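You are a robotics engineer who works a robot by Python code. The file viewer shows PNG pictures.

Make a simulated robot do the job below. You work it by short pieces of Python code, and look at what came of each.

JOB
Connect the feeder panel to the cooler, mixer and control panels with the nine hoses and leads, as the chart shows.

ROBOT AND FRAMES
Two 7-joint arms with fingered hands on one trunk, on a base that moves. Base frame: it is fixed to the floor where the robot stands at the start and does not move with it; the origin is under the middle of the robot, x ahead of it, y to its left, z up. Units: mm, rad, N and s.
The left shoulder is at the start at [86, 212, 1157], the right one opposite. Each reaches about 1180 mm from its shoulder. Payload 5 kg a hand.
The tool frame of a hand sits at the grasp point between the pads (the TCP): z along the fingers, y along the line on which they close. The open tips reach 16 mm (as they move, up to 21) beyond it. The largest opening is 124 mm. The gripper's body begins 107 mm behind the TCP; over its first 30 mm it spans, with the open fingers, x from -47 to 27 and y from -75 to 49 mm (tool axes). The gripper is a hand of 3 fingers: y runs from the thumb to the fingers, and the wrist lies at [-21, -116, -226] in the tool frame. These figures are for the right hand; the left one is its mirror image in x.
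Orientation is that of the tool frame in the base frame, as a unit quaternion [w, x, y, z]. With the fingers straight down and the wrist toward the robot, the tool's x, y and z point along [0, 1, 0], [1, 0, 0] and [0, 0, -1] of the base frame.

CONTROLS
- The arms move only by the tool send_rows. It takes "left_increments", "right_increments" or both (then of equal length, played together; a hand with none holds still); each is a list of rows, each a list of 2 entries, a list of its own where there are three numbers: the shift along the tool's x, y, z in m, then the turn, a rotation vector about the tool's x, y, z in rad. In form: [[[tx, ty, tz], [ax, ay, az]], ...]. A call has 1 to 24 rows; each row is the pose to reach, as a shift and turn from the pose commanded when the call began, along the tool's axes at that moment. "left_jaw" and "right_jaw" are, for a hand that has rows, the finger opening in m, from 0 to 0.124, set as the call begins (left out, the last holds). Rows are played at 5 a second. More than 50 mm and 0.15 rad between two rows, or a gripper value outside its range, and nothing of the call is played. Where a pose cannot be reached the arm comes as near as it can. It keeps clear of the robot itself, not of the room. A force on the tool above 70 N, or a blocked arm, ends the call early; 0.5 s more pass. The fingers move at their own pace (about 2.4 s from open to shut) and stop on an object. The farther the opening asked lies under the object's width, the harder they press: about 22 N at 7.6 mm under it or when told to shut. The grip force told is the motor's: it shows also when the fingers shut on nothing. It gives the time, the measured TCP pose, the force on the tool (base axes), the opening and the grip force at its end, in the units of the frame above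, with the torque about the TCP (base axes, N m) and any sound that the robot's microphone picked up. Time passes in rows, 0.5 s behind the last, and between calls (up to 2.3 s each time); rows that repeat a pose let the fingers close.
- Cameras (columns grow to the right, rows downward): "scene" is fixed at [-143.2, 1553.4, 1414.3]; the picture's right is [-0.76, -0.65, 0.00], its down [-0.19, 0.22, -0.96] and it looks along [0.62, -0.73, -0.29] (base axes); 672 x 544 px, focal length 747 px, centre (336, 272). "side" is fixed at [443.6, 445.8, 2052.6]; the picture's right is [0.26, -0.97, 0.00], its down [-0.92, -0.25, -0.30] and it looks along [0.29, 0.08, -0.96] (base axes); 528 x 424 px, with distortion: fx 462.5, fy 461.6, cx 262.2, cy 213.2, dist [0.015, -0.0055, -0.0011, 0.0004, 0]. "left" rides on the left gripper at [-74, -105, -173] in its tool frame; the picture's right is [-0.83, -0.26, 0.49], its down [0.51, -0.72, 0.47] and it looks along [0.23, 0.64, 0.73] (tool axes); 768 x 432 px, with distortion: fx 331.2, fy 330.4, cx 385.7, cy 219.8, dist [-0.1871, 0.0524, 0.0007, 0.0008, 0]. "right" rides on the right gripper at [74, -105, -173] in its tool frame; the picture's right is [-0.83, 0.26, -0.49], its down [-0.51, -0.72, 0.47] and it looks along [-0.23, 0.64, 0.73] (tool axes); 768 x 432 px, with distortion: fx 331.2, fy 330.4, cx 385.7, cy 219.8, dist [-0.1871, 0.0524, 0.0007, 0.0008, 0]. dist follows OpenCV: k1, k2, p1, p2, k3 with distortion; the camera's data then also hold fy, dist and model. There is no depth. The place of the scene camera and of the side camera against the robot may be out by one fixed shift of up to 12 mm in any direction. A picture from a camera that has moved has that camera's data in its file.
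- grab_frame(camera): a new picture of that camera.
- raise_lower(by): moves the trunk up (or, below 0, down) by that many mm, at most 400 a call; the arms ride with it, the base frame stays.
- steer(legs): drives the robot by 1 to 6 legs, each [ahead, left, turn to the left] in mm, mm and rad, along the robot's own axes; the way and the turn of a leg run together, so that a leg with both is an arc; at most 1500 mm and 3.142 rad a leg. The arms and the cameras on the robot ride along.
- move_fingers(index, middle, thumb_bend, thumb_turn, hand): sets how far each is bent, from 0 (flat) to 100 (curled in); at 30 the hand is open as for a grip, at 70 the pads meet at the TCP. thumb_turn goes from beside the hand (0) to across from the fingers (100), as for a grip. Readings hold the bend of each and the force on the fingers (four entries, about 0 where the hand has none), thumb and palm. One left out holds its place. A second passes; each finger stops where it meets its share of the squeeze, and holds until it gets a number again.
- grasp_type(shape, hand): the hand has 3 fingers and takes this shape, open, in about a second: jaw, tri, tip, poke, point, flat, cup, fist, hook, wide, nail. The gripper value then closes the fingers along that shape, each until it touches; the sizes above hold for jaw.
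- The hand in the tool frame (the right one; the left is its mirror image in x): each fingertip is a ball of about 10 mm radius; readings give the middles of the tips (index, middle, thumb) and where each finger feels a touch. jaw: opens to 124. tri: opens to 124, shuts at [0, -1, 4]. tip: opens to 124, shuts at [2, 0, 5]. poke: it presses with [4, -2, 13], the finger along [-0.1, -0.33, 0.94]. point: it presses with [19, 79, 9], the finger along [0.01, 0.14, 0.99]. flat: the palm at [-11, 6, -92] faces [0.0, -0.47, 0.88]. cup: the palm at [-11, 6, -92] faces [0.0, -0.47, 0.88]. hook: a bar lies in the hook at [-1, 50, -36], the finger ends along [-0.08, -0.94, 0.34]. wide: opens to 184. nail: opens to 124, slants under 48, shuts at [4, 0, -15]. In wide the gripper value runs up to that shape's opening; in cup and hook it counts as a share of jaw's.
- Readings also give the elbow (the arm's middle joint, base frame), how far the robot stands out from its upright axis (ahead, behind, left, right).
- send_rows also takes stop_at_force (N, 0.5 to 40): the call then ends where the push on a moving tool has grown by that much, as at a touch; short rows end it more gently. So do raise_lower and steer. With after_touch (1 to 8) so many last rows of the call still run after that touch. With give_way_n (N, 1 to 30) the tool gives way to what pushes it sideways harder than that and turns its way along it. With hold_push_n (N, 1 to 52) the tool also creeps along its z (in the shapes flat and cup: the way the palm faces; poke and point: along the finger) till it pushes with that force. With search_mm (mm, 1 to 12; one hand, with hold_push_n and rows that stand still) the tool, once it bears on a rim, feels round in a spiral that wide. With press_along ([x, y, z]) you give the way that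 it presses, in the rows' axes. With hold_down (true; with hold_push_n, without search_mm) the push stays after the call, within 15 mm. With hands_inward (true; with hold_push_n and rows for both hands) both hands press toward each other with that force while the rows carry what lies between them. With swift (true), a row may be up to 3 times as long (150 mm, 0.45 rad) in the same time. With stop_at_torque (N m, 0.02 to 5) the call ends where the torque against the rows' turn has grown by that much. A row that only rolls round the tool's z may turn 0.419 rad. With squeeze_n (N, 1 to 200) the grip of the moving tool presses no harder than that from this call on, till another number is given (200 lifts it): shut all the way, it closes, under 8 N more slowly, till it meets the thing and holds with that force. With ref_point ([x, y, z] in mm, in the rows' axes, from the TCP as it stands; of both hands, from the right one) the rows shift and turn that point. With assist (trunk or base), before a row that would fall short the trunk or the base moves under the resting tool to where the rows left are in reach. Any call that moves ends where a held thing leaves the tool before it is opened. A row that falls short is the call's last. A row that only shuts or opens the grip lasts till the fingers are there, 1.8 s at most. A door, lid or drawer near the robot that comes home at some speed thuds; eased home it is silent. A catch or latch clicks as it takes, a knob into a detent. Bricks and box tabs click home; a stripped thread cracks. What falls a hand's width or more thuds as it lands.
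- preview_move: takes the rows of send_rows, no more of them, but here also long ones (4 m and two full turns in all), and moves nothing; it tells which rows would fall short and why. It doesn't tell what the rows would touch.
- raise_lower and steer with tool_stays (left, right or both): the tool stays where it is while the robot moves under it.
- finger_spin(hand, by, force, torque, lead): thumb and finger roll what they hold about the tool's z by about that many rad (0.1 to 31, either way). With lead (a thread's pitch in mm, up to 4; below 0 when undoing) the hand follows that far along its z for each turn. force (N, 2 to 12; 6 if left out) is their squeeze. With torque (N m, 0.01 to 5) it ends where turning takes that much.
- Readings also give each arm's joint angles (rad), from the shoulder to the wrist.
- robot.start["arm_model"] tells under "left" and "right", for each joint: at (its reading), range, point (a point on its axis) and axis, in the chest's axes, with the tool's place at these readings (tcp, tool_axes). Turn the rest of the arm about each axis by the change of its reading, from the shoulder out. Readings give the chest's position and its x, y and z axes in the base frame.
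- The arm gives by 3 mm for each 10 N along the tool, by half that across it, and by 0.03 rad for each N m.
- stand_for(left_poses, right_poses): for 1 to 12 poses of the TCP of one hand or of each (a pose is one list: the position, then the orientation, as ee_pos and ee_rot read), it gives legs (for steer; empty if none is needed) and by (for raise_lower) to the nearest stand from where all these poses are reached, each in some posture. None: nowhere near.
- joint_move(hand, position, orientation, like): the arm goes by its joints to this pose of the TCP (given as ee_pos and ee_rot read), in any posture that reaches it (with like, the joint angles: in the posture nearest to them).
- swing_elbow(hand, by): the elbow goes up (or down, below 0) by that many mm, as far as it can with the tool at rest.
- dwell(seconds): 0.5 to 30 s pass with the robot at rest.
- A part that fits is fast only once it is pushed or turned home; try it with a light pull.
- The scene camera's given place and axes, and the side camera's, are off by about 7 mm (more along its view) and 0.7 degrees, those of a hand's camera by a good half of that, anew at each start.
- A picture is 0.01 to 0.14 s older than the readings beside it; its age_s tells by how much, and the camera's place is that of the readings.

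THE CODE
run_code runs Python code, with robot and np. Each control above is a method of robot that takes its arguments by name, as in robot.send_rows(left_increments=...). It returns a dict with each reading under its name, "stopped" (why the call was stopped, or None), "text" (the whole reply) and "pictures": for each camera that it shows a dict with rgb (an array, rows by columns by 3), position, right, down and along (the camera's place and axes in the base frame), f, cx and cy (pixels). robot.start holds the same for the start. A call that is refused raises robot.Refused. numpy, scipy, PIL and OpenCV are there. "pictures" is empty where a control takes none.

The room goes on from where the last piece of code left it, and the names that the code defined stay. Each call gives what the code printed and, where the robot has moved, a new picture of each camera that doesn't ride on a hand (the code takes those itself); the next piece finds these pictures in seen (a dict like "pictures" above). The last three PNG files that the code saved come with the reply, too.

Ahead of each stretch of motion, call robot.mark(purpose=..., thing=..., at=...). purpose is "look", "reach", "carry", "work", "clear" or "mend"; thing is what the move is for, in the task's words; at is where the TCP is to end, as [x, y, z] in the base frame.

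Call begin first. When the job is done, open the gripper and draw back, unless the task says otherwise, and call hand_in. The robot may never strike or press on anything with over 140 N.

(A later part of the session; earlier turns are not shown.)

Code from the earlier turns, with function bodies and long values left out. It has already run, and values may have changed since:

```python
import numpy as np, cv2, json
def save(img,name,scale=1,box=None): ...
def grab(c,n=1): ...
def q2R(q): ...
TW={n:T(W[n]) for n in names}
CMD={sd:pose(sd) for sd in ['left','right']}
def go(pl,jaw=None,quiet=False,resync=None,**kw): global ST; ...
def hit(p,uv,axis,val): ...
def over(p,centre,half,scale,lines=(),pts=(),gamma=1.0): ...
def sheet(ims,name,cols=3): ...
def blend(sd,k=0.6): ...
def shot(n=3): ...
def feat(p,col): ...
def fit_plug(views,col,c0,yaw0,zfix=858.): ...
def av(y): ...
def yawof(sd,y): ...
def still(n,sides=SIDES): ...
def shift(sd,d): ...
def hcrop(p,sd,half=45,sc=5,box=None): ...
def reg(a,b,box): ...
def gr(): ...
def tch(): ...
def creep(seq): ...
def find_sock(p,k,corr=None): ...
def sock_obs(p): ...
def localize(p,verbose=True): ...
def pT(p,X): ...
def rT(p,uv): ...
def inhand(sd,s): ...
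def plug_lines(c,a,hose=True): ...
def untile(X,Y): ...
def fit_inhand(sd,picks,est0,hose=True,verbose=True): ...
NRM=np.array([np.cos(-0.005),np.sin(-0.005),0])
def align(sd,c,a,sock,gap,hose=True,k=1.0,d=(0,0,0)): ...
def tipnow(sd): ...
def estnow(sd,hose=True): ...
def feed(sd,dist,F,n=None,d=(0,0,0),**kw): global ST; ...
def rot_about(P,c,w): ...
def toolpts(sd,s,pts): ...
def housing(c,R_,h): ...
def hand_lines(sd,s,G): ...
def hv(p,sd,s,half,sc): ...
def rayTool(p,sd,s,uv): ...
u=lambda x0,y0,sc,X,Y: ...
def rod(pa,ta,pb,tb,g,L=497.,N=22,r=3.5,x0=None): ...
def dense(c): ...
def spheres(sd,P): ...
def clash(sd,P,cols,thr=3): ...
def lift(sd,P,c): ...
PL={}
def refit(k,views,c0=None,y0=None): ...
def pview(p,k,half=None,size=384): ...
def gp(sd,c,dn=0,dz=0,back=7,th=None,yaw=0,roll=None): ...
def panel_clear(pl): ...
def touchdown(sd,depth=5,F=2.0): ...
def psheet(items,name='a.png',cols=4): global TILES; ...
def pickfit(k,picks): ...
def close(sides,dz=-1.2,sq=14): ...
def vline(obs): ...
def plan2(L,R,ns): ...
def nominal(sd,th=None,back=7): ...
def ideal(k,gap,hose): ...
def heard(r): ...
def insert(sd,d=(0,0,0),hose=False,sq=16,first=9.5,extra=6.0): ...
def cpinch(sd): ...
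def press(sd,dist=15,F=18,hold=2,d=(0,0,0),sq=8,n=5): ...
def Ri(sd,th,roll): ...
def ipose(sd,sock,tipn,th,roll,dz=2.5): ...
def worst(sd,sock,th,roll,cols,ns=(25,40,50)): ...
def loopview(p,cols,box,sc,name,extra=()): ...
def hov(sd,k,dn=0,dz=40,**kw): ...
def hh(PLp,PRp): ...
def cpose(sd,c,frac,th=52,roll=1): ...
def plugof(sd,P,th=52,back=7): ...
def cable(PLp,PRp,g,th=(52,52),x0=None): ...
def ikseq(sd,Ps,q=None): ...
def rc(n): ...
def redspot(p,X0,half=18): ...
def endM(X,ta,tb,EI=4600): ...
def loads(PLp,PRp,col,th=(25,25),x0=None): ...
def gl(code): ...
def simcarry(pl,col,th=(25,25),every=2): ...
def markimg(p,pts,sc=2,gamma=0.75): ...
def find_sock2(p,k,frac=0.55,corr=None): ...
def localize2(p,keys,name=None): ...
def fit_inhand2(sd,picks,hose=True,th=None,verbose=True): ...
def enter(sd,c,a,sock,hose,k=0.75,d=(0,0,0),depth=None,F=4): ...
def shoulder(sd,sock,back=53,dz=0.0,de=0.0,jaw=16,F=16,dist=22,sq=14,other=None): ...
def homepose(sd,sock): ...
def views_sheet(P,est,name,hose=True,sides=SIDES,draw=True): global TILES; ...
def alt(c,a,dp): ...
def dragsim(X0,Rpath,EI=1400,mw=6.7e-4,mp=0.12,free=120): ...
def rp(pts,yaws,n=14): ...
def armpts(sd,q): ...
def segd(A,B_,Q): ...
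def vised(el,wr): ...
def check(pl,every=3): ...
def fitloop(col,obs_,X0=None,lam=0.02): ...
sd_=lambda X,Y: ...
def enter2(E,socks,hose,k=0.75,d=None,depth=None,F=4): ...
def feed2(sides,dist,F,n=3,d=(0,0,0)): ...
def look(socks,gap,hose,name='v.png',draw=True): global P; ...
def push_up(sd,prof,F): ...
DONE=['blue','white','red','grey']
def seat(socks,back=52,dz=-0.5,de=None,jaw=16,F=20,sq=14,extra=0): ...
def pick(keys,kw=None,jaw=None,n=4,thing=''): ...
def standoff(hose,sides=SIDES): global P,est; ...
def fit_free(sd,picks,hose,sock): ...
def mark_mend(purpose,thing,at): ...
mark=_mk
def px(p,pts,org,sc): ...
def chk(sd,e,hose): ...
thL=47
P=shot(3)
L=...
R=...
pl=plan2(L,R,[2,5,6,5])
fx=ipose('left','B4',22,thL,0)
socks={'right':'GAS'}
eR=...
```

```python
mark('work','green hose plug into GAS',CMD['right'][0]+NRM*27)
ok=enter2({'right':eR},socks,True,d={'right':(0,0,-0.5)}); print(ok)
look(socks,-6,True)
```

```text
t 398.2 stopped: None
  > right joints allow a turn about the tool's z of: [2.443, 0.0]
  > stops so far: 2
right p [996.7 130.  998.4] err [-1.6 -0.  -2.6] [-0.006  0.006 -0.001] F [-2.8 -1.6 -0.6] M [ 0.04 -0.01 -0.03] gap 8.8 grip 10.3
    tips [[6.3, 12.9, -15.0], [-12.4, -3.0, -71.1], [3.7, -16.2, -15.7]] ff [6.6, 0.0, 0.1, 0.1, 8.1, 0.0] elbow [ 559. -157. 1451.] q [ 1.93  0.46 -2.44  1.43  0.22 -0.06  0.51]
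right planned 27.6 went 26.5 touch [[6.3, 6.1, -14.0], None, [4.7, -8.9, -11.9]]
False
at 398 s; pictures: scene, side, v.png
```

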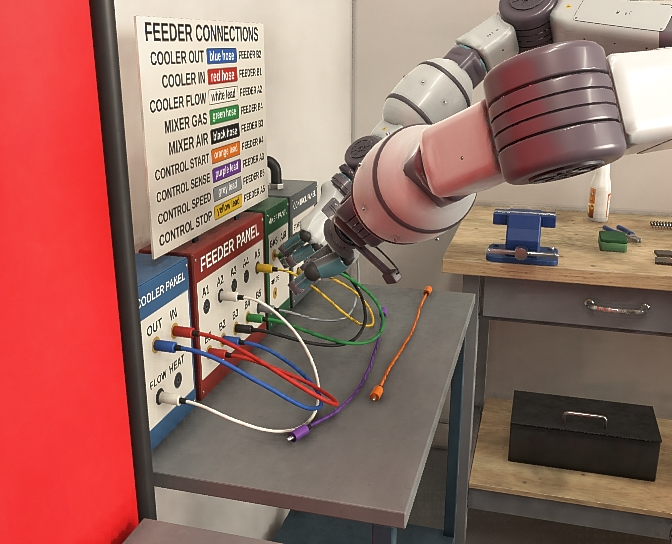

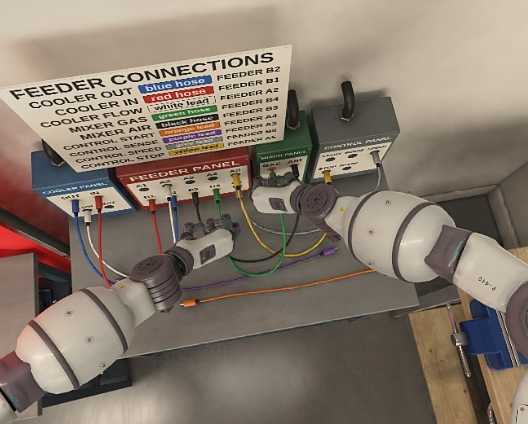

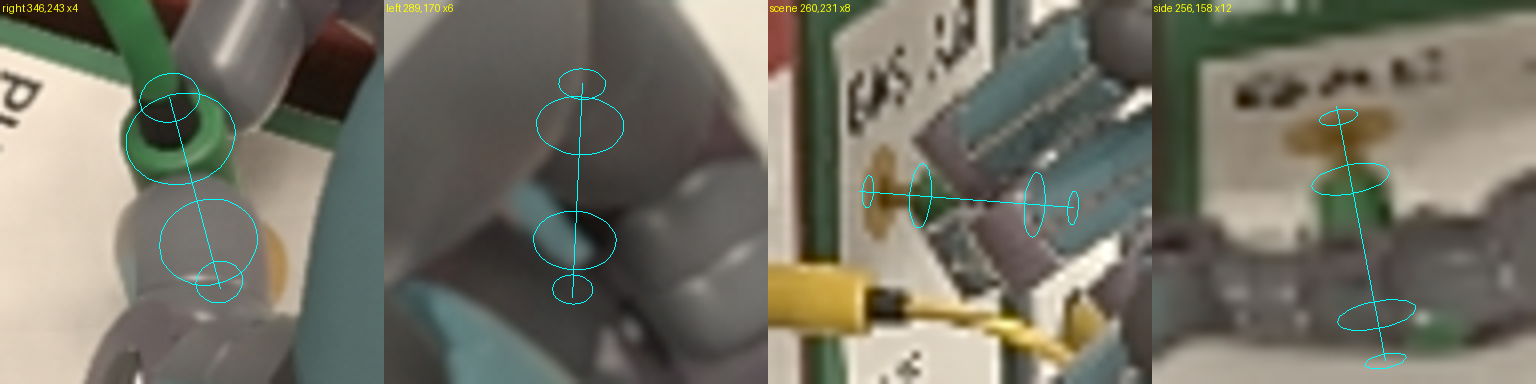

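```python
r=feed2(['right'],7.5,8,d=(0,0,0.3))
look(socks,-11,True)
```

```text
t 399.2 stopped: None
  > right joints allow a turn about the tool's z of: [2.443, -0.175]
  > stops so far: 2
right p [1002.1  129.8  998.6] err [-3.7 -0.2 -2.7] [-0.006  0.006 -0.001] F [-6.2 -1.8  0.5] M [ 0.02 -0.07 -0.02] gap 7.8 grip 13.4
    tips [[6.3, 12.9, -15.0], [-12.4, -3.0, -71.1], [3.7, -16.2, -15.7]] ff [12.9, 0.0, 0.0, 0.0, 15.2, 0.0] elbow [ 561. -150. 1452.] q [ 1.92  0.45 -2.44  1.41  0.22 -0.04  0.52]
right moved [ 5.4 -0.2  0.2] touch [[3.9, 5.8, -11.8], None, [1.8, -8.4, -10.1]]
[]
at 399 s; pictures: scene, side, v.png
```

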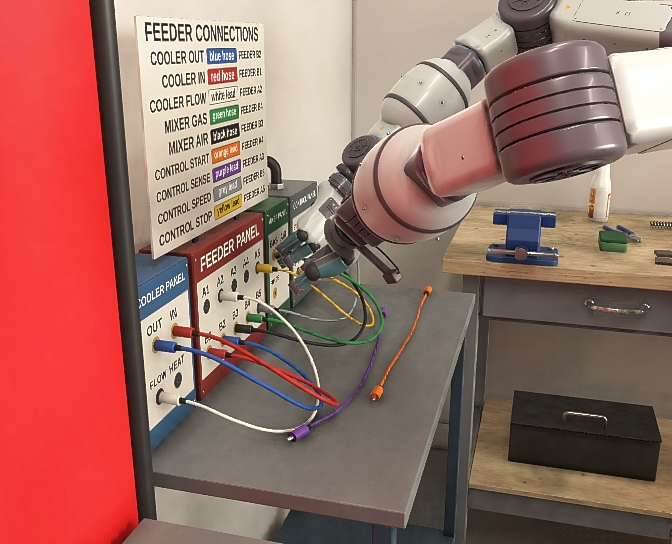

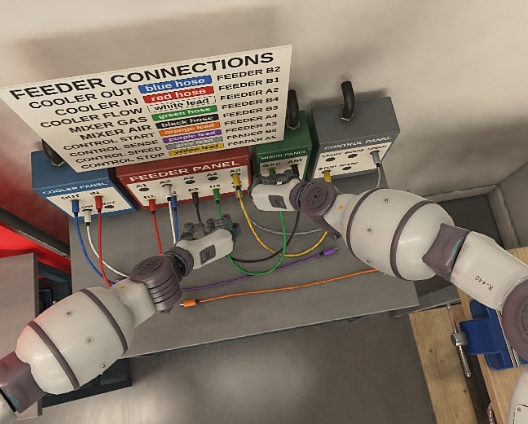

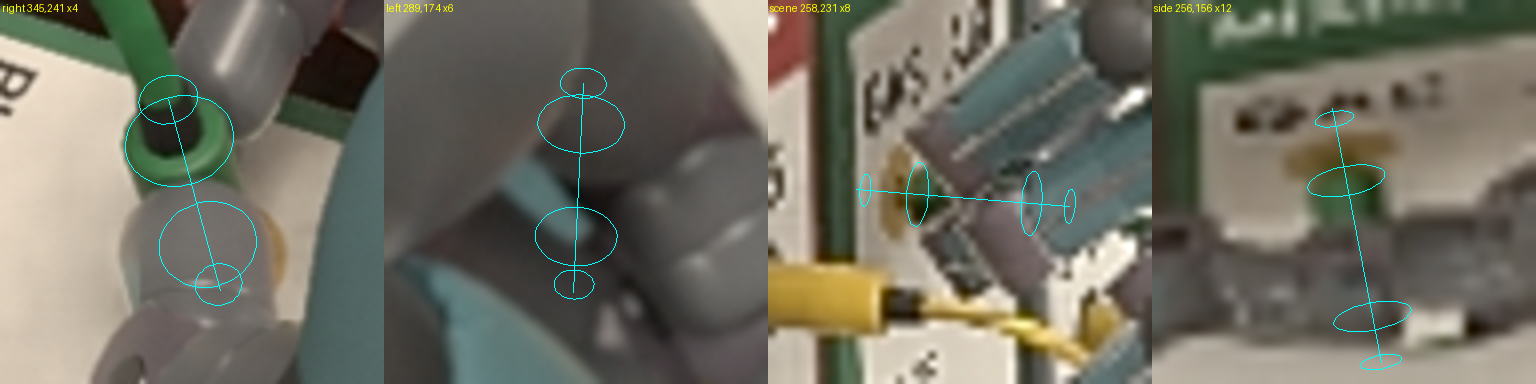

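```python
blend('right',0.3)
res=seat(socks,extra=2); print(res)
look(socks,-16.3,True)
```

```text
right pinch [ 988.   129.8 1005.3] shift [-25.6   0.   -3.9]
t 403.9 stopped: stopped in row 7 (right hand): the force on the tool changed by as much as was asked; the commanded pose now lies on the row's line, as far along as the tool got
  > right joints allow a turn about the tool's z of: [2.618, 0.0]
  > heard: snap
  > stops so far: 2
  > stopped in row 7 (right hand): the force on the tool changed by as much as was asked; the commanded pose now lies on the row's line, as far along as the tool got
right p [989.3 130.1 995.7] err [-14.9   0.3  -4.9] [-0.     0.006  0.   ] F [-8.6 -0.8 -1.2] M [-0.   -0.05 -0.04] gap 0.0 grip 13.5
    tips [[5.7, 6.5, -15.6], [-13.7, -3.1, -71.5], [4.2, -13.0, -17.7]] ff [0.0, 0.0, 0.0, 0.0, 0.0, 0.0] elbow [ 558. -162. 1453.] q [ 1.93  0.47 -2.44  1.46  0.22 -0.07  0.5 ]
right ['heard: snap'] [ 8.9 -0.8  2.8]
{'right': True}
at 404 s; pictures: scene, side, v.png
```

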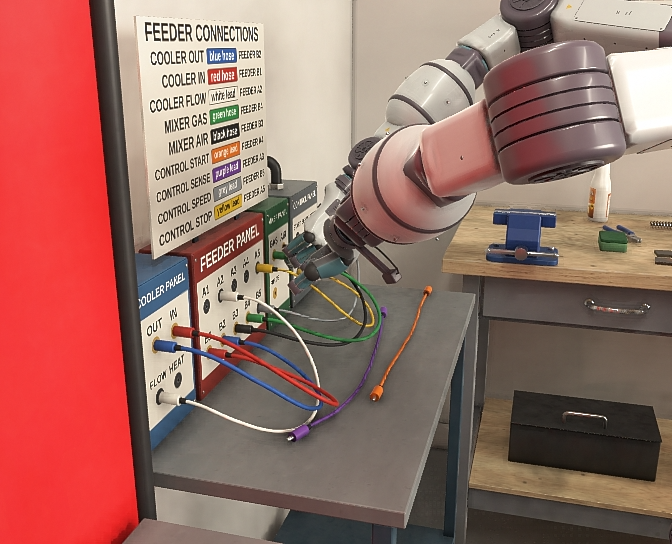

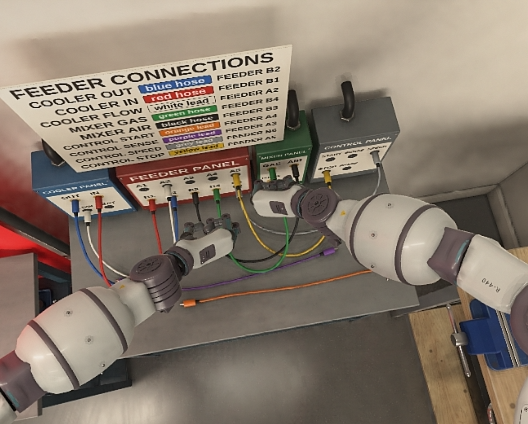

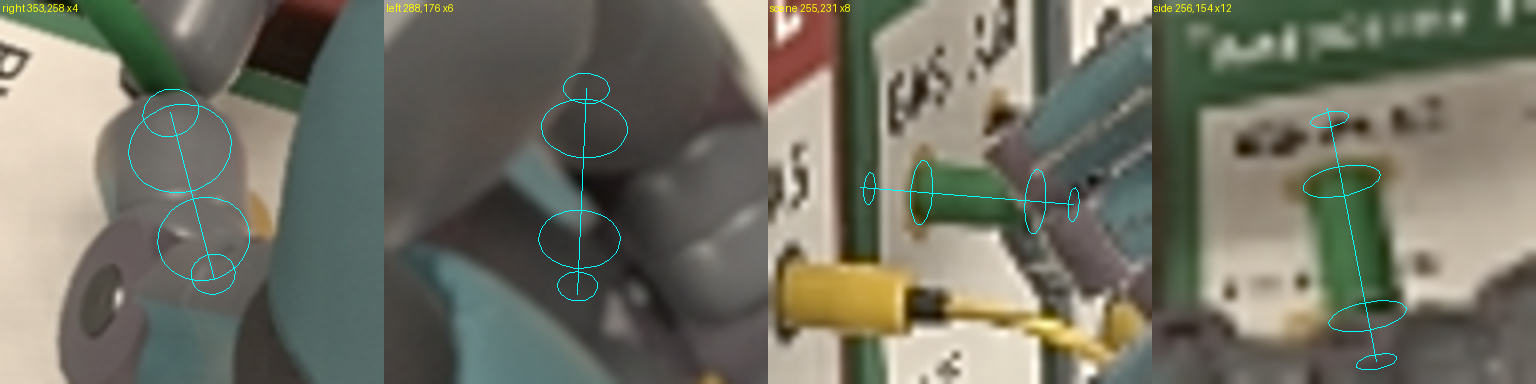

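```python
DONE.append('green')
P=shot(4)
for c_ in P: localize(P[c_],False)
loopview(P['scene'],['green','black','yellow'],(140,220,480,460),4,'b.png'); loopview(P['side'],['green','black','yellow'],(60,150,430,350),4,'a.png'); loopview(P['left'],['green','black','yellow'],(0,0,768,432),2,'c.png')
```

```text
at 404 s; pictures: b.png, a.png, c.png
```

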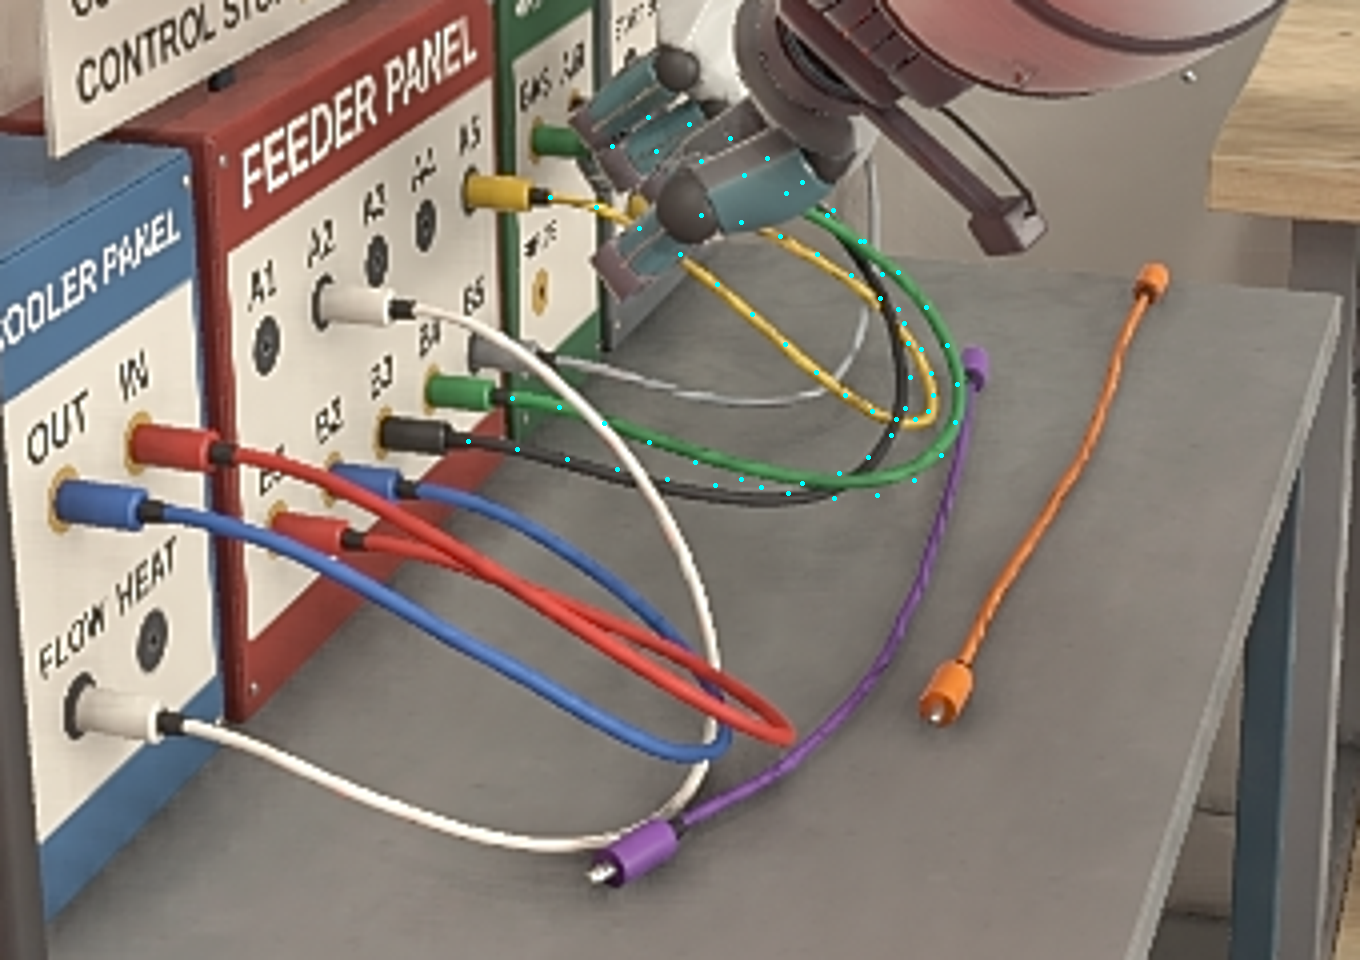

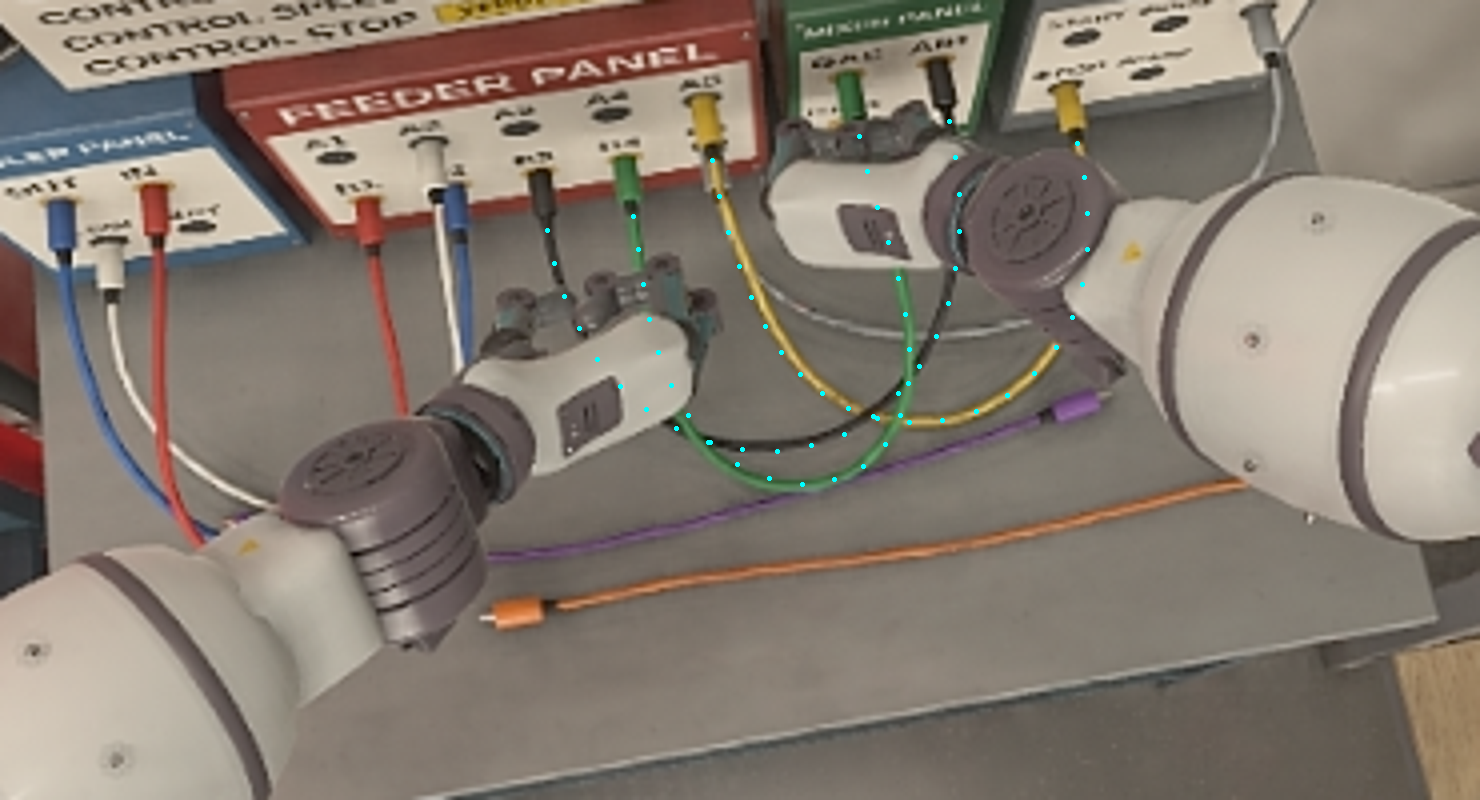

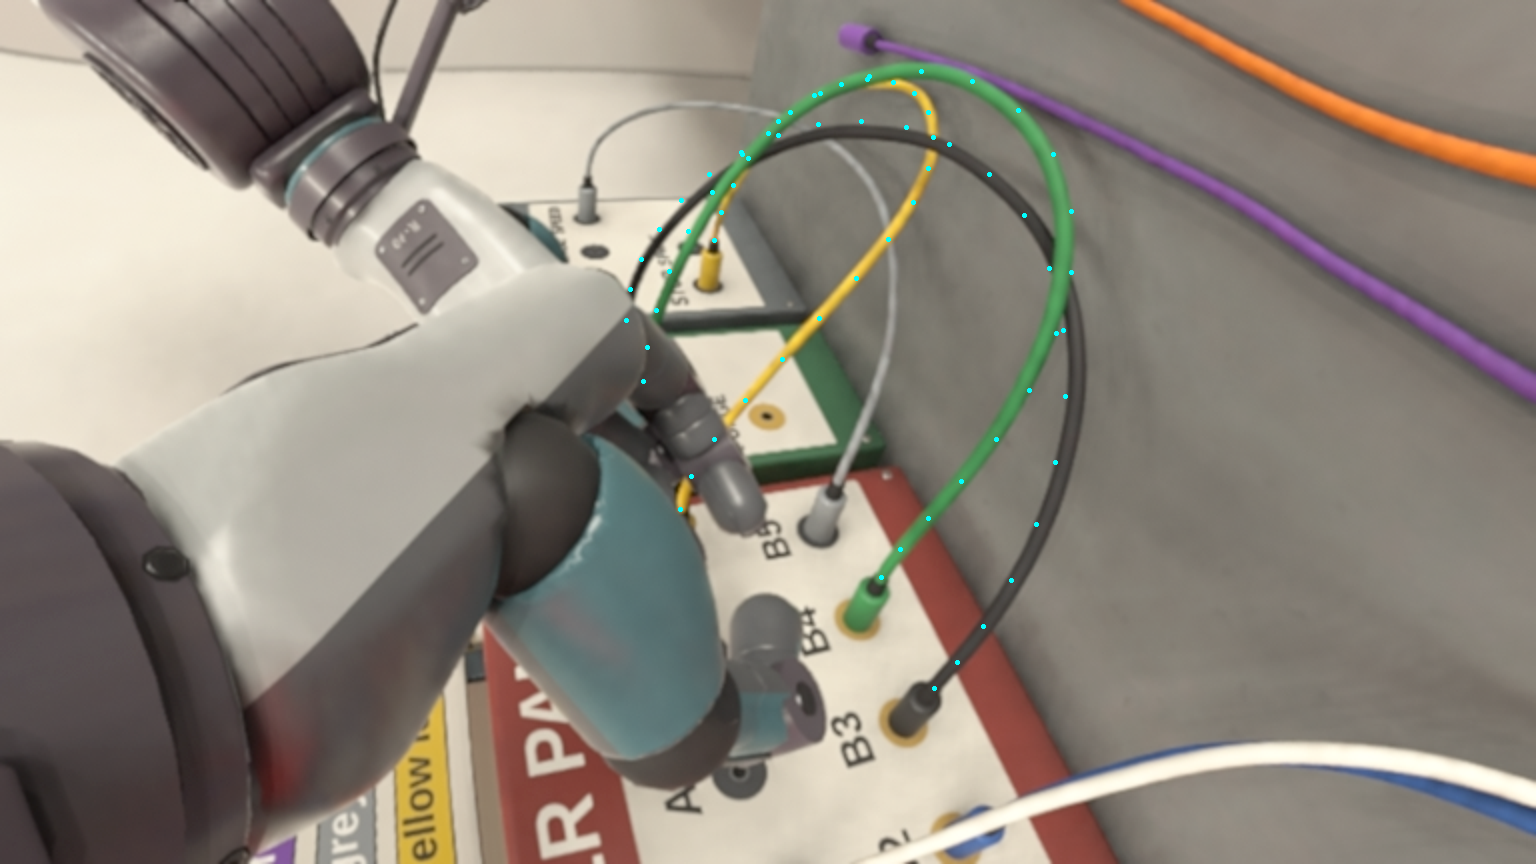

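```python
fitloop('green',px(P['scene'],[(700,448),(800,476),(880,480),(945,440),(955,360),(900,275)],(140,220),4)+px(P['side'],[(700,435),(770,480),(840,478),(900,410),(905,300)],(60,150),4)+px(P['left'],[(1000,435),(1060,260),(1030,120),(920,70),(790,115)],(0,0),2))
fitloop('black',px(P['scene'],[(600,470),(700,495),(780,500),(870,465),(900,390),(880,290)],(140,220),4)+px(P['side'],[(720,440),(800,442),(880,410),(940,320)],(60,150),4)+px(P['left'],[(1030,545),(1076,380),(1040,230),(960,150),(860,131),(750,165)],(0,0),2))
PL['purpleR']=(np.array([812,2,858.]),np.radians(-82)); refit('purpleR',[P['side'],P['scene']])
refit('purpleL',[P['scene']]); 
PL['orangeL']=(np.array([747,392,858.]),np.radians(95)); refit('orangeL',[P['side'],P['scene']])
for q in [(490,557),(560,553),(640,537),(720,516),(800,495),(900,466),(980,441),(1035,420)]: print(hit(P['side'],np.array(q)/4+(60,150)-0.5,2,852.5).round(),end=' ')
print()
for q in [(690,815),(760,785),(820,738)]: print(hit(P['scene'],np.array(q)/4+(140,220)-0.5,2,852.5).round(),end=' ')
print()
for th in (60,52,44,36,28):
  for roll in (2,8,14):
    print(th,roll,[clash('right',hov('right','purpleR',dz=dz,th=np.radians(th),roll=np.radians(roll)),DONE,thr=5) for dz in (0,35)])
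```

```text
green [[977.0, 275.0, 922.0], [891.0, 279.0, 908.0], [813.0, 242.0, 885.0], [792.0, 159.0, 904.0], [851.0, 121.0, 962.0], [932.0, 126.0, 997.0]]
black [[977.0, 331.0, 922.0], [893.0, 311.0, 901.0], [832.0, 249.0, 882.0], [819.0, 165.0, 900.0], [860.0, 102.0, 946.0], [932.0, 76.0, 993.0]]
purpleR [815.4  10.5 858. ] -75.4
purpleL [829.1 547.6 858. ] 66.5
orangeL [746.9 388.4 858. ] 86.7
[787. 404. 852.] [781. 359. 852.] [782. 307. 852.] [787. 253. 852.] [791. 199. 852.] [799. 131. 852.] [806.  76. 852.] [813.  38. 852.] 
[822. 506. 852.] [803. 476. 852.] [790. 432. 852.] 
60 2 [{'grey': (1, 'iPIP', 143), 'yellow': (1, 'mPIP', 171)}, {}]
60 8 [{'grey': (-3, 'iPIP', 143), 'yellow': (2, 'iDIP', 174)}, {}]
60 14 [{'yellow': (6, 'iDIP', 174)}, {}]
52 2 [{'grey': (0, 'iPIP', 143), 'yellow': (2, 'mPIP', 171)}, {}]
52 8 [{'grey': (-4, 'iPIP', 143), 'yellow': (3, 'iDIP', 174)}, {}]
52 14 [{'yellow': (6, 'iDIP', 174)}, {}]
44 2 [{'grey': (-1, 'iPIP', 143), 'yellow': (4, 'mPIP', 168)}, {}]
44 8 [{'yellow': (3, 'iDIP', 174)}, {}]
44 14 [{'yellow': (7, 'iDIP', 174)}, {}]
36 2 [{'grey': (-2, 'iPIP', 143), 'yellow': (6, 'mPIP', 165)}, {}]
36 8 [{'yellow': (4, 'iDIP', 174)}, {}]
36 14 [{'yellow': (7, 'iDIP', 174)}, {}]
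28 2 [{'grey': (-3, 'iPIP', 143), 'yellow': (8, 'mPIP', 165)}, {}]
28 8 [{'yellow': (4, 'iDIP', 174)}, {}]
28 14 [{'yellow': (8, 'iDIP', 174)}, {}]
at 404 s; pictures: none, as the robot has not moved
```

```python
trk=np.array([[813.6,17.3],[813,38],[806,76],[799,131],[791,199],[787,253],[782,307],[781,359],[785,404],[790,432],[803,476],[818,515],[829.1,547.6]])
s_=np.r_[0,np.cumsum(np.linalg.norm(np.diff(trk,axis=0),axis=1))]; print(s_[-1]); si=np.linspace(0,s_[-1],28)
X0=np.stack([np.interp(si,s_,trk[:,k]) for k in range(2)],1)
for end in ((800,-190),(790,-220),(775,-220),(790,-250)):
    ts=np.linspace(0,1,12)[1:]
    Rp=[(np.array([813.6+(end[0]-813.6)*min(1,t*2),17.3+(end[1]-17.3)*t]),np.array([0,1.])) for t in ts]
    X=dragsim(X0,Rp); d=X[-1]-X[-2]; y=np.arctan2(d[1],d[0]); print(end,X[::3].round().tolist(),round(np.degrees(y)))
    PL['tmp']=(np.array([X[-1,0],X[-1,1],858.]),y)
    for th in (52,44): print('   ',th,[clash('left',hov('left','tmp',dz=dz,th=np.radians(th)),DONE,thr=8) for dz in (0,35)])
```

```text
539.3729478766679
(800, -190) [[800.0, -190.0], [801.0, -129.0], [801.0, -69.0], [802.0, -8.0], [804.0, 52.0], [805.0, 112.0], [806.0, 173.0], [808.0, 233.0], [809.0, 293.0], [811.0, 353.0]] 88
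    52 [{'black': (6, 'iprox', 156), 'green': (7, 'iMCP', 167)}, {}]
    44 [{'black': (2, 'iprox', 152), 'green': (-3, 'iMCP', 163)}, {}]
(790, -220) [[790.0, -220.0], [791.0, -159.0], [792.0, -99.0], [794.0, -39.0], [796.0, 22.0], [798.0, 82.0], [801.0, 143.0], [803.0, 203.0], [806.0, 263.0], [808.0, 323.0]] 88
    52 [{'black': (6, 'iPIP', 159), 'green': (8, 'iprox', 167)}, {'green': (-4, 'iPIP', 149)}]
    44 [{'black': (9, 'iPIP', 156), 'green': (13, 'iprox', 167)}, {'green': (-8, 'iPIP', 145)}]
(775, -220) [[775.0, -220.0], [776.0, -159.0], [779.0, -99.0], [782.0, -39.0], [786.0, 22.0], [789.0, 82.0], [793.0, 142.0], [797.0, 202.0], [801.0, 262.0], [805.0, 322.0]] 86
    52 [{'black': (8, 'iprox', 175), 'green': (10, 'iprox', 172)}, {'green': (-4, 'iPIP', 149)}]
    44 [{'black': (10, 'iPIP', 159), 'green': (13, 'iprox', 167)}, {}]
(790, -250) [[790.0, -250.0], [791.0, -189.0], [792.0, -129.0], [794.0, -69.0], [796.0, -8.0], [798.0, 52.0], [800.0, 113.0], [802.0, 173.0], [805.0, 233.0], [807.0, 293.0]] 88
    52 [{'black': (8, 'mPIP', 166), 'green': (2, 'mPIP', 167)}, {'black': (-1, 'iDIP', 166), 'green': (2, 'iDIP', 167)}]
    44 [{'black': (6, 'mPIP', 166), 'green': (-1, 'mPIP', 167)}, {'black': (-1, 'iDIP', 166), 'green': (2, 'iDIP', 167)}]
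at 404 s; pictures: none, as the robot has not moved
```

```python
for end in ((790,-110),(785,-130),(780,-150),(780,-165),(780,-180)):
    ts=np.linspace(0,1,10)[1:]
    Rp=[(np.array([813.6+(end[0]-813.6)*min(1,t*2),17.3+(end[1]-17.3)*t]),np.array([0,1.])) for t in ts]
    X=dragsim(X0,Rp); d=X[-1]-X[-2]; y=np.arctan2(d[1],d[0]); print(end,X[-1].round().tolist(),round(np.degrees(y)))
    PL['tmp']=(np.array([X[-1,0],X[-1,1],858.]),y)
    for th in (52,44): print('   ',th,[clash('left',hov('left','tmp',dz=dz,th=np.radians(th)),DONE,thr=10) for dz in (0,35,70)])
```

```text
(790, -110) [813.0, 433.0] 87
    52 [{'blue': (13, 'mPIP', 165), 'white': (5, 'mPIP', 174), 'red': (-8, 'mPIP', 161)}, {'blue': (6, 'iDIP', 165), 'white': (9, 'iDIP', 170)}, {'white': (1, 'iPIP', 140)}]
    44 [{'blue': (13, 'mPIP', 168), 'white': (8, 'mprox', 163), 'red': (-4, 'mPIP', 161)}, {'blue': (5, 'iDIP', 165), 'white': (9, 'iDIP', 170)}, {'white': (-2, 'iPIP', 140)}]
(785, -130) [811.0, 413.0] 86
    52 [{'blue': (-4, 'mPIP', 157), 'white': (-6, 'mPIP', 170)}, {'blue': (-7, 'iDIP', 157), 'white': (2, 'mPIP', 158)}, {'white': (-5, 'iDIP', 152)}]
    44 [{'blue': (-1, 'mPIP', 161), 'white': (-3, 'mPIP', 170)}, {'blue': (-7, 'iDIP', 157), 'white': (3, 'mPIP', 158)}, {'white': (-5, 'iDIP', 152)}]
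(780, -150) [809.0, 392.0] 86
    52 [{}, {}, {}]
    44 [{}, {}, {}]
(780, -165) [809.0, 378.0] 86
    52 [{'black': (-9, 'iMCP', 159)}, {}, {}]
    44 [{}, {}, {}]
(780, -180) [808.0, 363.0] 86
    52 [{'black': (-4, 'iprox', 156), 'green': (-1, 'iMCP', 167)}, {}, {}]
    44 [{'black': (-7, 'iprox', 152)}, {}, {}]
at 404 s; pictures: none, as the robot has not moved
```

```python
blend('left',0.8); blend('right',0.8)
PL['purpleL2']=(np.array([809,385,858.]),np.radians(86))
L=[shift('left',[-8,4,0]),cpose('left',[865,315,1002],0.88,51,-2),cpose('left',[815,345,985],0.55,52,1),cpose('left',[800,370,935],0.16,52,2),hov('left','purpleL2',dz=38)]
R=[shift('right',[-14,0,0]),shift('right',[-48,-10,36]),cpose('right',[855,70,1040],0.7,52,-4),cpose('right',[800,22,950],0.25,52,2),hov('right','purpleR',dz=35)]
pl=plan2(L,R,[2,3,5,7,5]); panel_clear(pl); print(check(pl))
```

```text
left max step 15.1 0.113
right max step 21.2 0.128
{'left': {'panel': 109.4, 'table': 39.6, 'post': 331}, 'right': {'panel': 37.0, 'table': 36.6, 'post': 545}}
rows 22 hand-hand -19 vise 278 {'left': ('elbow lowest', [481.0, 626.0, 1117.0], [1.06, 0.43, -1.44, 1.62, -0.04, -1.79, 0.73]), 'right': ('elbow lowest', [539.0, -200.0, 1308.0], [1.57, 0.57, -2.17, 1.76, 0.29, -1.5, 1.15])} 
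CHECK FAILS
False
at 404 s; pictures: none, as the robot has not moved
```

```python
L=[shift('left',[-6,3,0]),cpose('left',[880,312,1002],0.96,51,-2),cpose('left',[850,335,1000],0.86,52,0),cpose('left',[828,362,995],0.72,52,1),cpose('left',[820,372,990],0.66,52,1)]
pl=plan2(L,R,[2,3,5,7,5]); panel_clear(pl); print(check(pl)); print(hh(L[-1],hov('right','purpleR',dz=0)))
```

```text
left max step 8.5 0.035
right max step 21.2 0.128
{'left': {'panel': 108.9, 'table': 130.6, 'post': 331}, 'right': {'panel': 37.0, 'table': 36.6, 'post': 545}}
rows 22 hand-hand 51 vise 278 {'left': ('elbow lowest', [430.0, 782.0, 1221.0], [1.22, 0.82, -1.54, 1.97, 0.09, -0.94, 0.27]), 'right': ('elbow lowest', [539.0, -200.0, 1308.0], [1.57, 0.57, -2.17, 1.76, 0.29, -1.5, 1.15])} 
True
(133, 'iMCP', 'wrist')
at 404 s; pictures: none, as the robot has not moved
```

```python
assert check(pl)
mark('reach','purple lead right plug',R[-1][0])
r=go(pl,jaw={'left':22,'right':20})
P=shot(3)
for c_ in P: localize(P[c_],False)
old={'purpleR':PL['purpleR']}
refit('purpleR',[P['right']])
psheet([(P['right'],'purpleR'),(P['side'],'purpleR')],'a.png',2); save(P['right']['rgb'],'b.png')
```

```text
rows 22 hand-hand 51 vise 278 {'left': ('elbow lowest', [430.0, 782.0, 1221.0], [1.22, 0.82, -1.54, 1.97, 0.09, -0.94, 0.27]), 'right': ('elbow lowest', [539.0, -200.0, 1308.0], [1.57, 0.57, -2.17, 1.76, 0.29, -1.5, 1.15])} 
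t 409.5 stopped: None
  > left joints allow a turn about the tool's z of: [3.316, -2.094]
  > right joints allow a turn about the tool's z of: [1.745, -4.014]
  > stops so far: 2
left p [836.6 378.6 987. ] err [3.3 0.6 2.9] [-0.003  0.     0.001] F [ 0.1 -0.3 -0.3] M [ 0.02 -0.03  0.01] gap 21.5 grip 0.0
    tips [[-5.0, 21.3, -15.8], [13.0, -5.2, -57.8], [-2.8, -21.8, -16.2]] ff [0.0, 0.1, 0.0, 0.0, 0.1, 0.0] elbow [ 433.  784. 1219.] q [ 1.23  0.82 -1.53  1.97  0.1  -0.93  0.26]
right p [823.9   4.2 892.7] err [4.9 0.4 2.9] [ 0.001  0.001 -0.   ] F [-0.4 -0.4 -0.7] M [ 0.04  0.02 -0.02] gap 20.0 grip 0.0
    tips [[4.7, 21.3, -14.2], [-12.4, -3.9, -58.1], [3.7, -20.3, -16.9]] ff [0.0, 0.0, 0.1, 0.0, 0.0, 0.0] elbow [ 521. -219. 1273.] q [ 1.48  0.62 -2.03  1.76  0.22 -1.52  1.04]
purpleR [815.8  12.5 858. ] -78.5
at 410 s; pictures: scene, side, a.png, b.png
```

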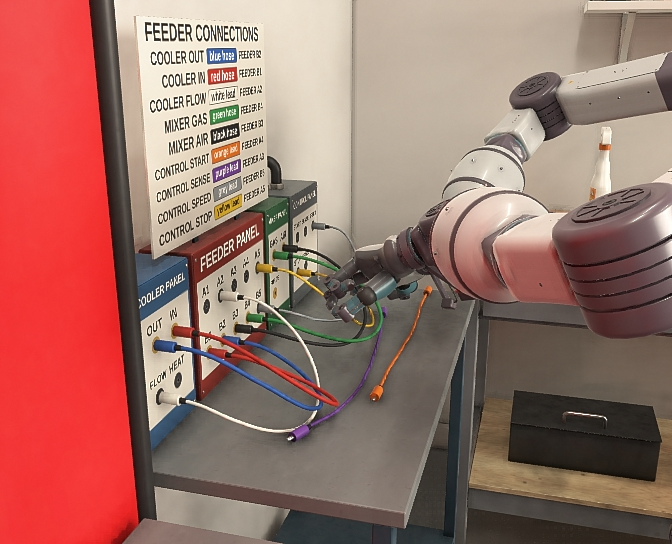

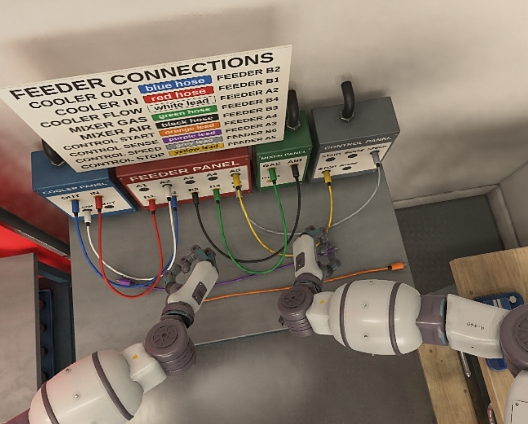

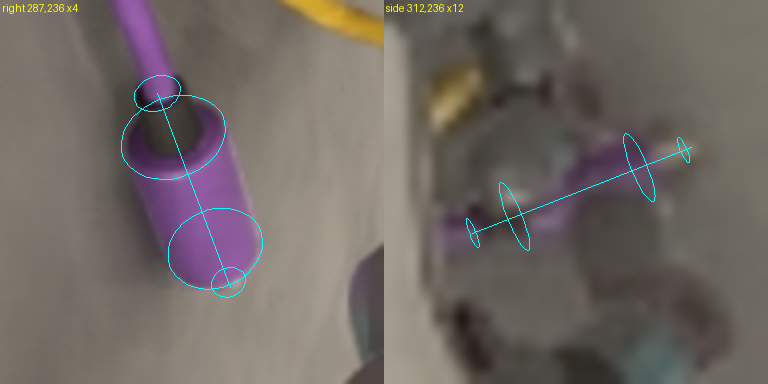

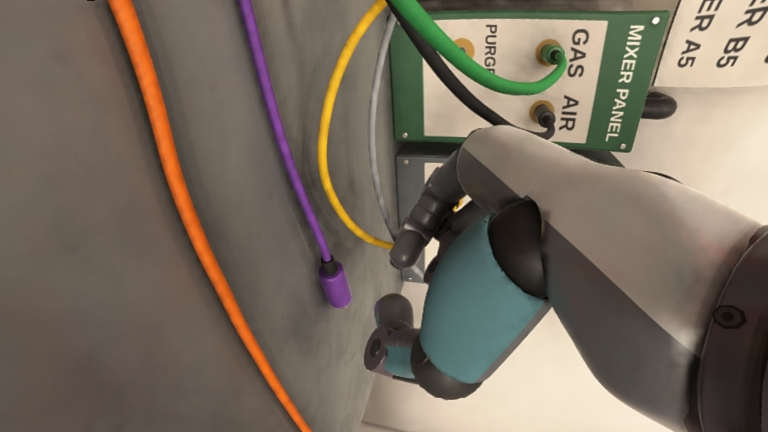

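```python
PL['purpleR']=(PL['purpleR'][0]*0.7+old['purpleR'][0]*0.3,np.radians(-77.5))
ok=pick({'right':'purpleR'},{},jaw=20,thing='purple lead right plug'); print(ok)
save(grab('right',2)['rgb'],'c.png')
```

```text
None {'right': (array([814.2,  19.5, 862.4]), array([0.1, 0. , 1. ]))}
t 412.6 stopped: None
  > right joints allow a turn about the tool's z of: [0.873, -4.014]
  > stops so far: 2
right p [820.1   5.  855.7] err [ 1.1 -0.1  2.1] [ 0.004  0.002 -0.006] F [1.2 0.2 3.3] M [ 0.06 -0.07 -0.04] gap 10.8 grip 13.9
    tips [[6.1, 14.7, -15.2], [-12.8, -3.8, -61.0], [3.7, -15.4, -17.1]] ff [10.8, 0.0, 0.1, 0.0, 9.2, 0.0] elbow [ 524. -200. 1250.] q [ 1.42  0.58 -2.03  1.69  0.21 -1.52  1.09]
touch None [[4.5, 7.9, -10.9], None, [1.9, -7.0, -11.9]]
[array([815.4,  18.7, 861.6])]
True
at 413 s; pictures: scene, side, b.png, c.png
```

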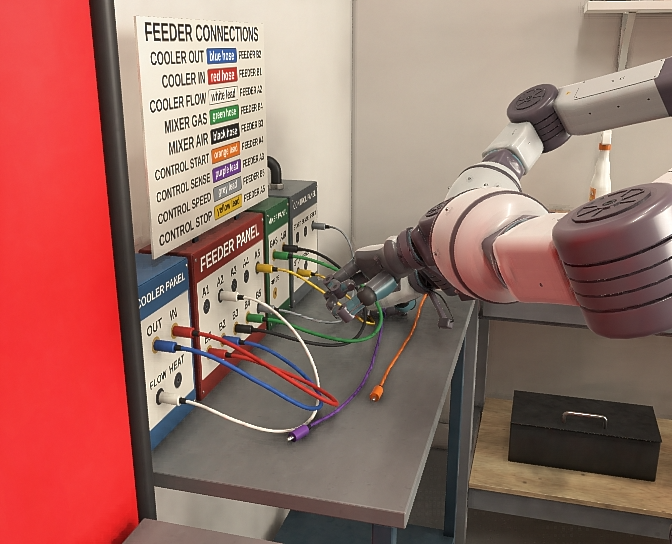

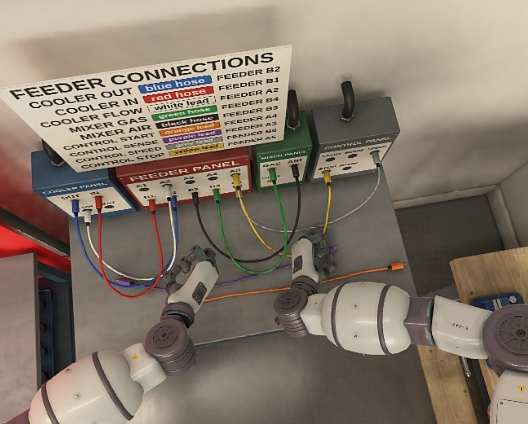

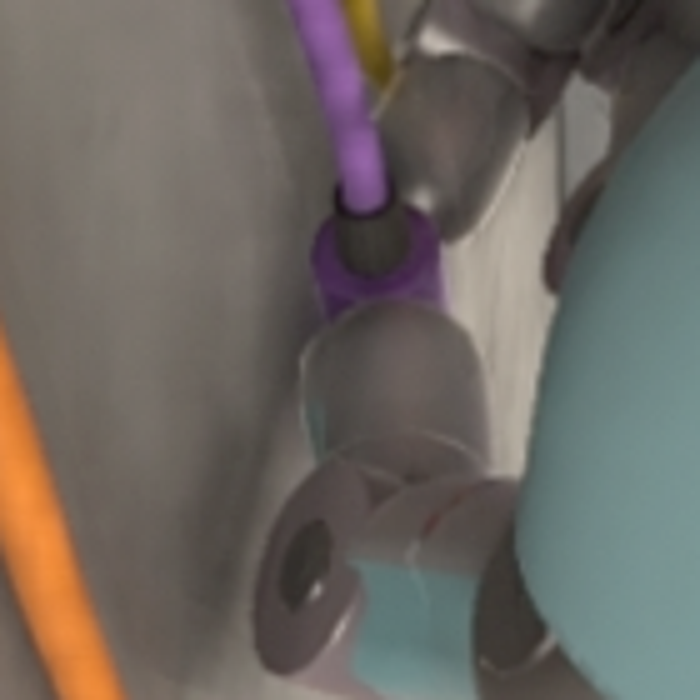

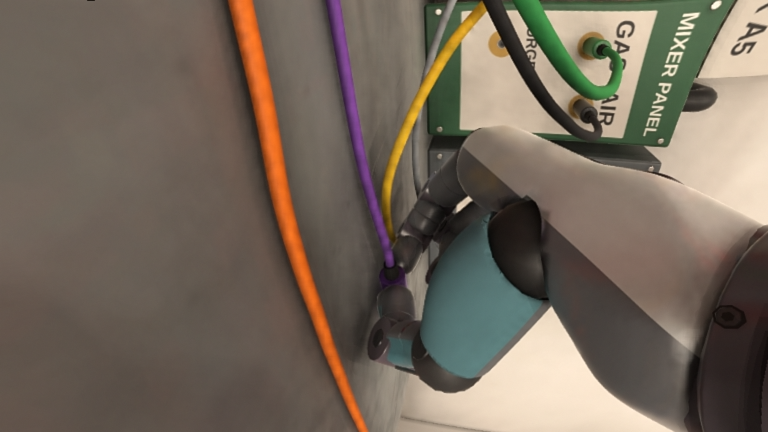

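```python
blend('right',0.7); blend('left',0.7)
PL['purpleL2']=(np.array([810,385,858.]),np.radians(86))
R=[cpose('right',[809,14,870],0.13,52,2),cpose('right',[795,-60,878],0.04,52,2),cpose('right',[789,-135,880],0.0,52,2),cpose('right',[788,-158,880],0.0,52,2)]
L=[shift('left',[-2,1,-2]),cpose('left',[806,378,965],0.42,52,1),cpose('left',[803,380,925],0.12,52,2),hov('left','purpleL2',dz=38)]
pl=plan2(L,R,[2,4,5,3]); panel_clear(pl); assert check(pl)
mark('carry','purple lead drawn out from under the loops',R[-1][0])
r=go(pl); tch()
P=shot(3)
for c_ in P: localize(P[c_],False)
PL['purpleL']=PL['purpleL2']
psheet([(P['left'],'purpleL'),(P['scene'],'purpleL'),(P['side'],'purpleL')],'a.png',3); save(P['left']['rgb'],'b.png')
```

```text
left max step 9.7 0.123
right max step 23.8 0.045
{'left': {'panel': 140.6, 'table': 39.6, 'post': 358}, 'right': {'panel': 142.7, 'table': 7.0, 'post': 610, 'grey': (-2, 'iPIP', 143), 'yellow': (9, 'iDIP', 174)}}
rows 14 hand-hand 119 vise 186 {'left': ('elbow lowest', [477.0, 625.0, 1109.0], [1.04, 0.43, -1.41, 1.62, -0.06, -1.79, 0.71]), 'right': ('elbow lowest', [524.0, -205.0, 1254.0], [1.46, 0.84, -2.04, 1.74, 0.24, -1.5, 1.11])} 
t 416.6 stopped: None
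  > left joints allow a turn about the tool's z of: [3.316, -1.92]
  > right joints allow a turn about the tool's z of: [0.873, -4.014]
  > stops so far: 2
left p [811.9 391.8 893.3] err [-0.3 -0.4  0.5] [-0.002  0.005  0.001] F [-0.5  0.1  0.3] M [-0.01  0.   -0.01] gap 21.5 grip 0.1
    tips [[-5.0, 21.3, -15.8], [13.0, -5.2, -57.8], [-2.8, -21.8, -16.2]] ff [0.1, 0.0, 0.0, 0.1, 0.1, 0.0] elbow [ 480.  624. 1112.] q [ 1.04  0.43 -1.42  1.62 -0.05 -1.8   0.71]
right p [ 789.4 -172.5  872.4] err [-0.3 -0.1 -1.7] [-0.004  0.002  0.006] F [-0.1 -0.  -0.3] M [0. 0. 0.] gap 8.8 grip 6.6
    tips [[6.3, 14.2, -13.3], [-12.7, -2.5, -70.1], [2.5, -16.0, -17.1]] ff [6.1, 0.0, 0.0, 0.1, 6.0, 0.0] elbow [ 456. -303. 1280.] q [ 1.45  0.84 -2.03  1.74  0.23 -1.5   1.1 ]
touch None [[6.0, 6.9, -13.5], None, [4.2, -8.1, -14.0]]
at 417 s; pictures: scene, side, a.png, b.png
```

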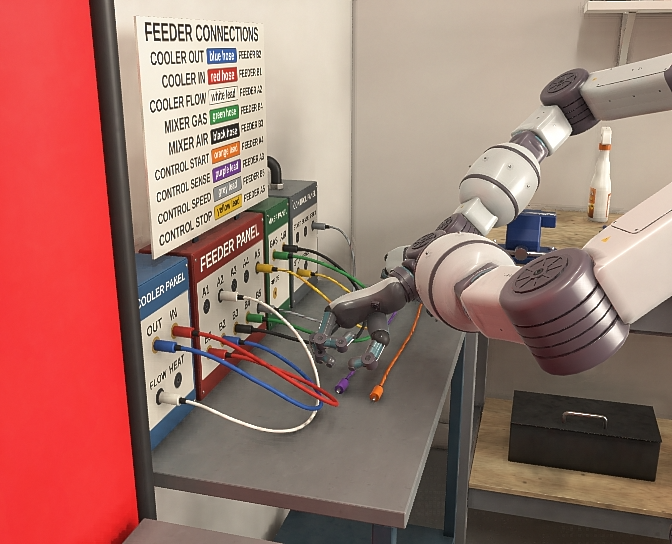

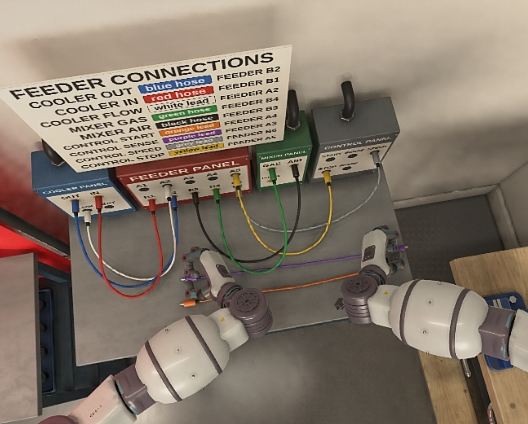

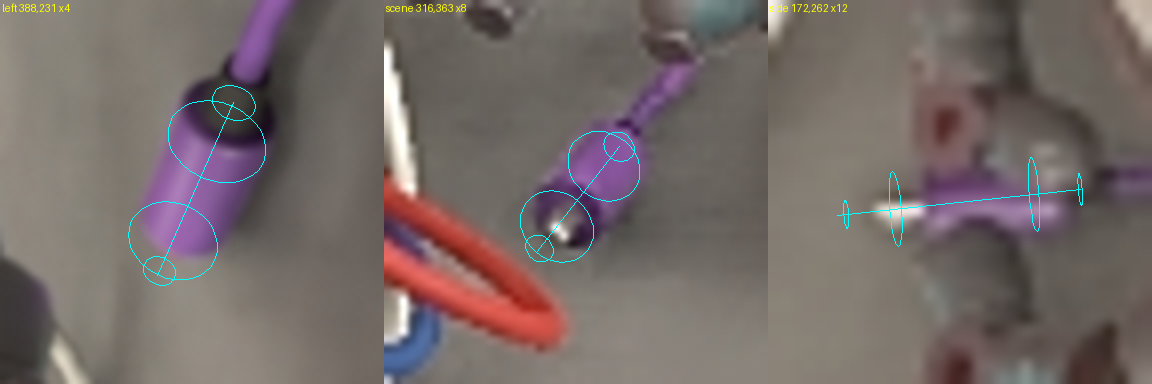

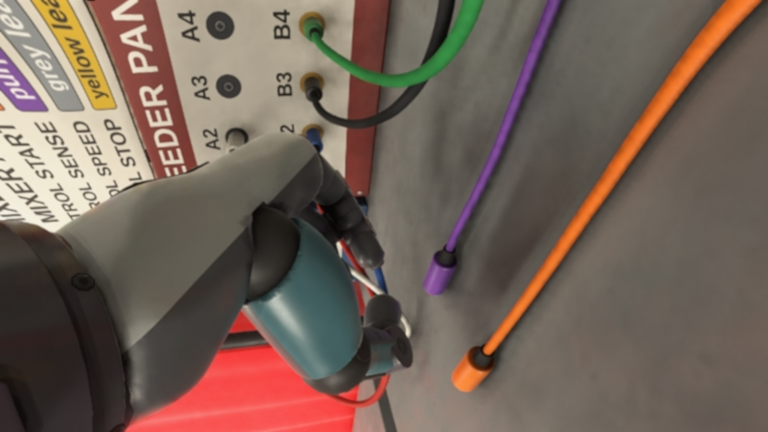

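```python
pickfit('purpleL',[('rear',231,112),('sr',247,74),('tip',556,233),('tip',873,210)])
refit('purpleL',[P['left'],P['scene']])
psheet([(P['left'],'purpleL'),(P['scene'],'purpleL'),(P['side'],'purpleL')],'a.png',3)
print([clash('left',hov('left','purpleL',dz=dz),DONE,thr=10) for dz in (0,14)])
```

```text
purpleL [808.9 377.  858. ] 86.1 [ 0.1  0.2  0.5 -0.4 -1.2  0.9  0.6  1.   0. ]
purpleL [809.1 377.6 858. ] 85.1
[{'black': (-10, 'iMCP', 159)}, {}]
at 417 s; pictures: a.png
```

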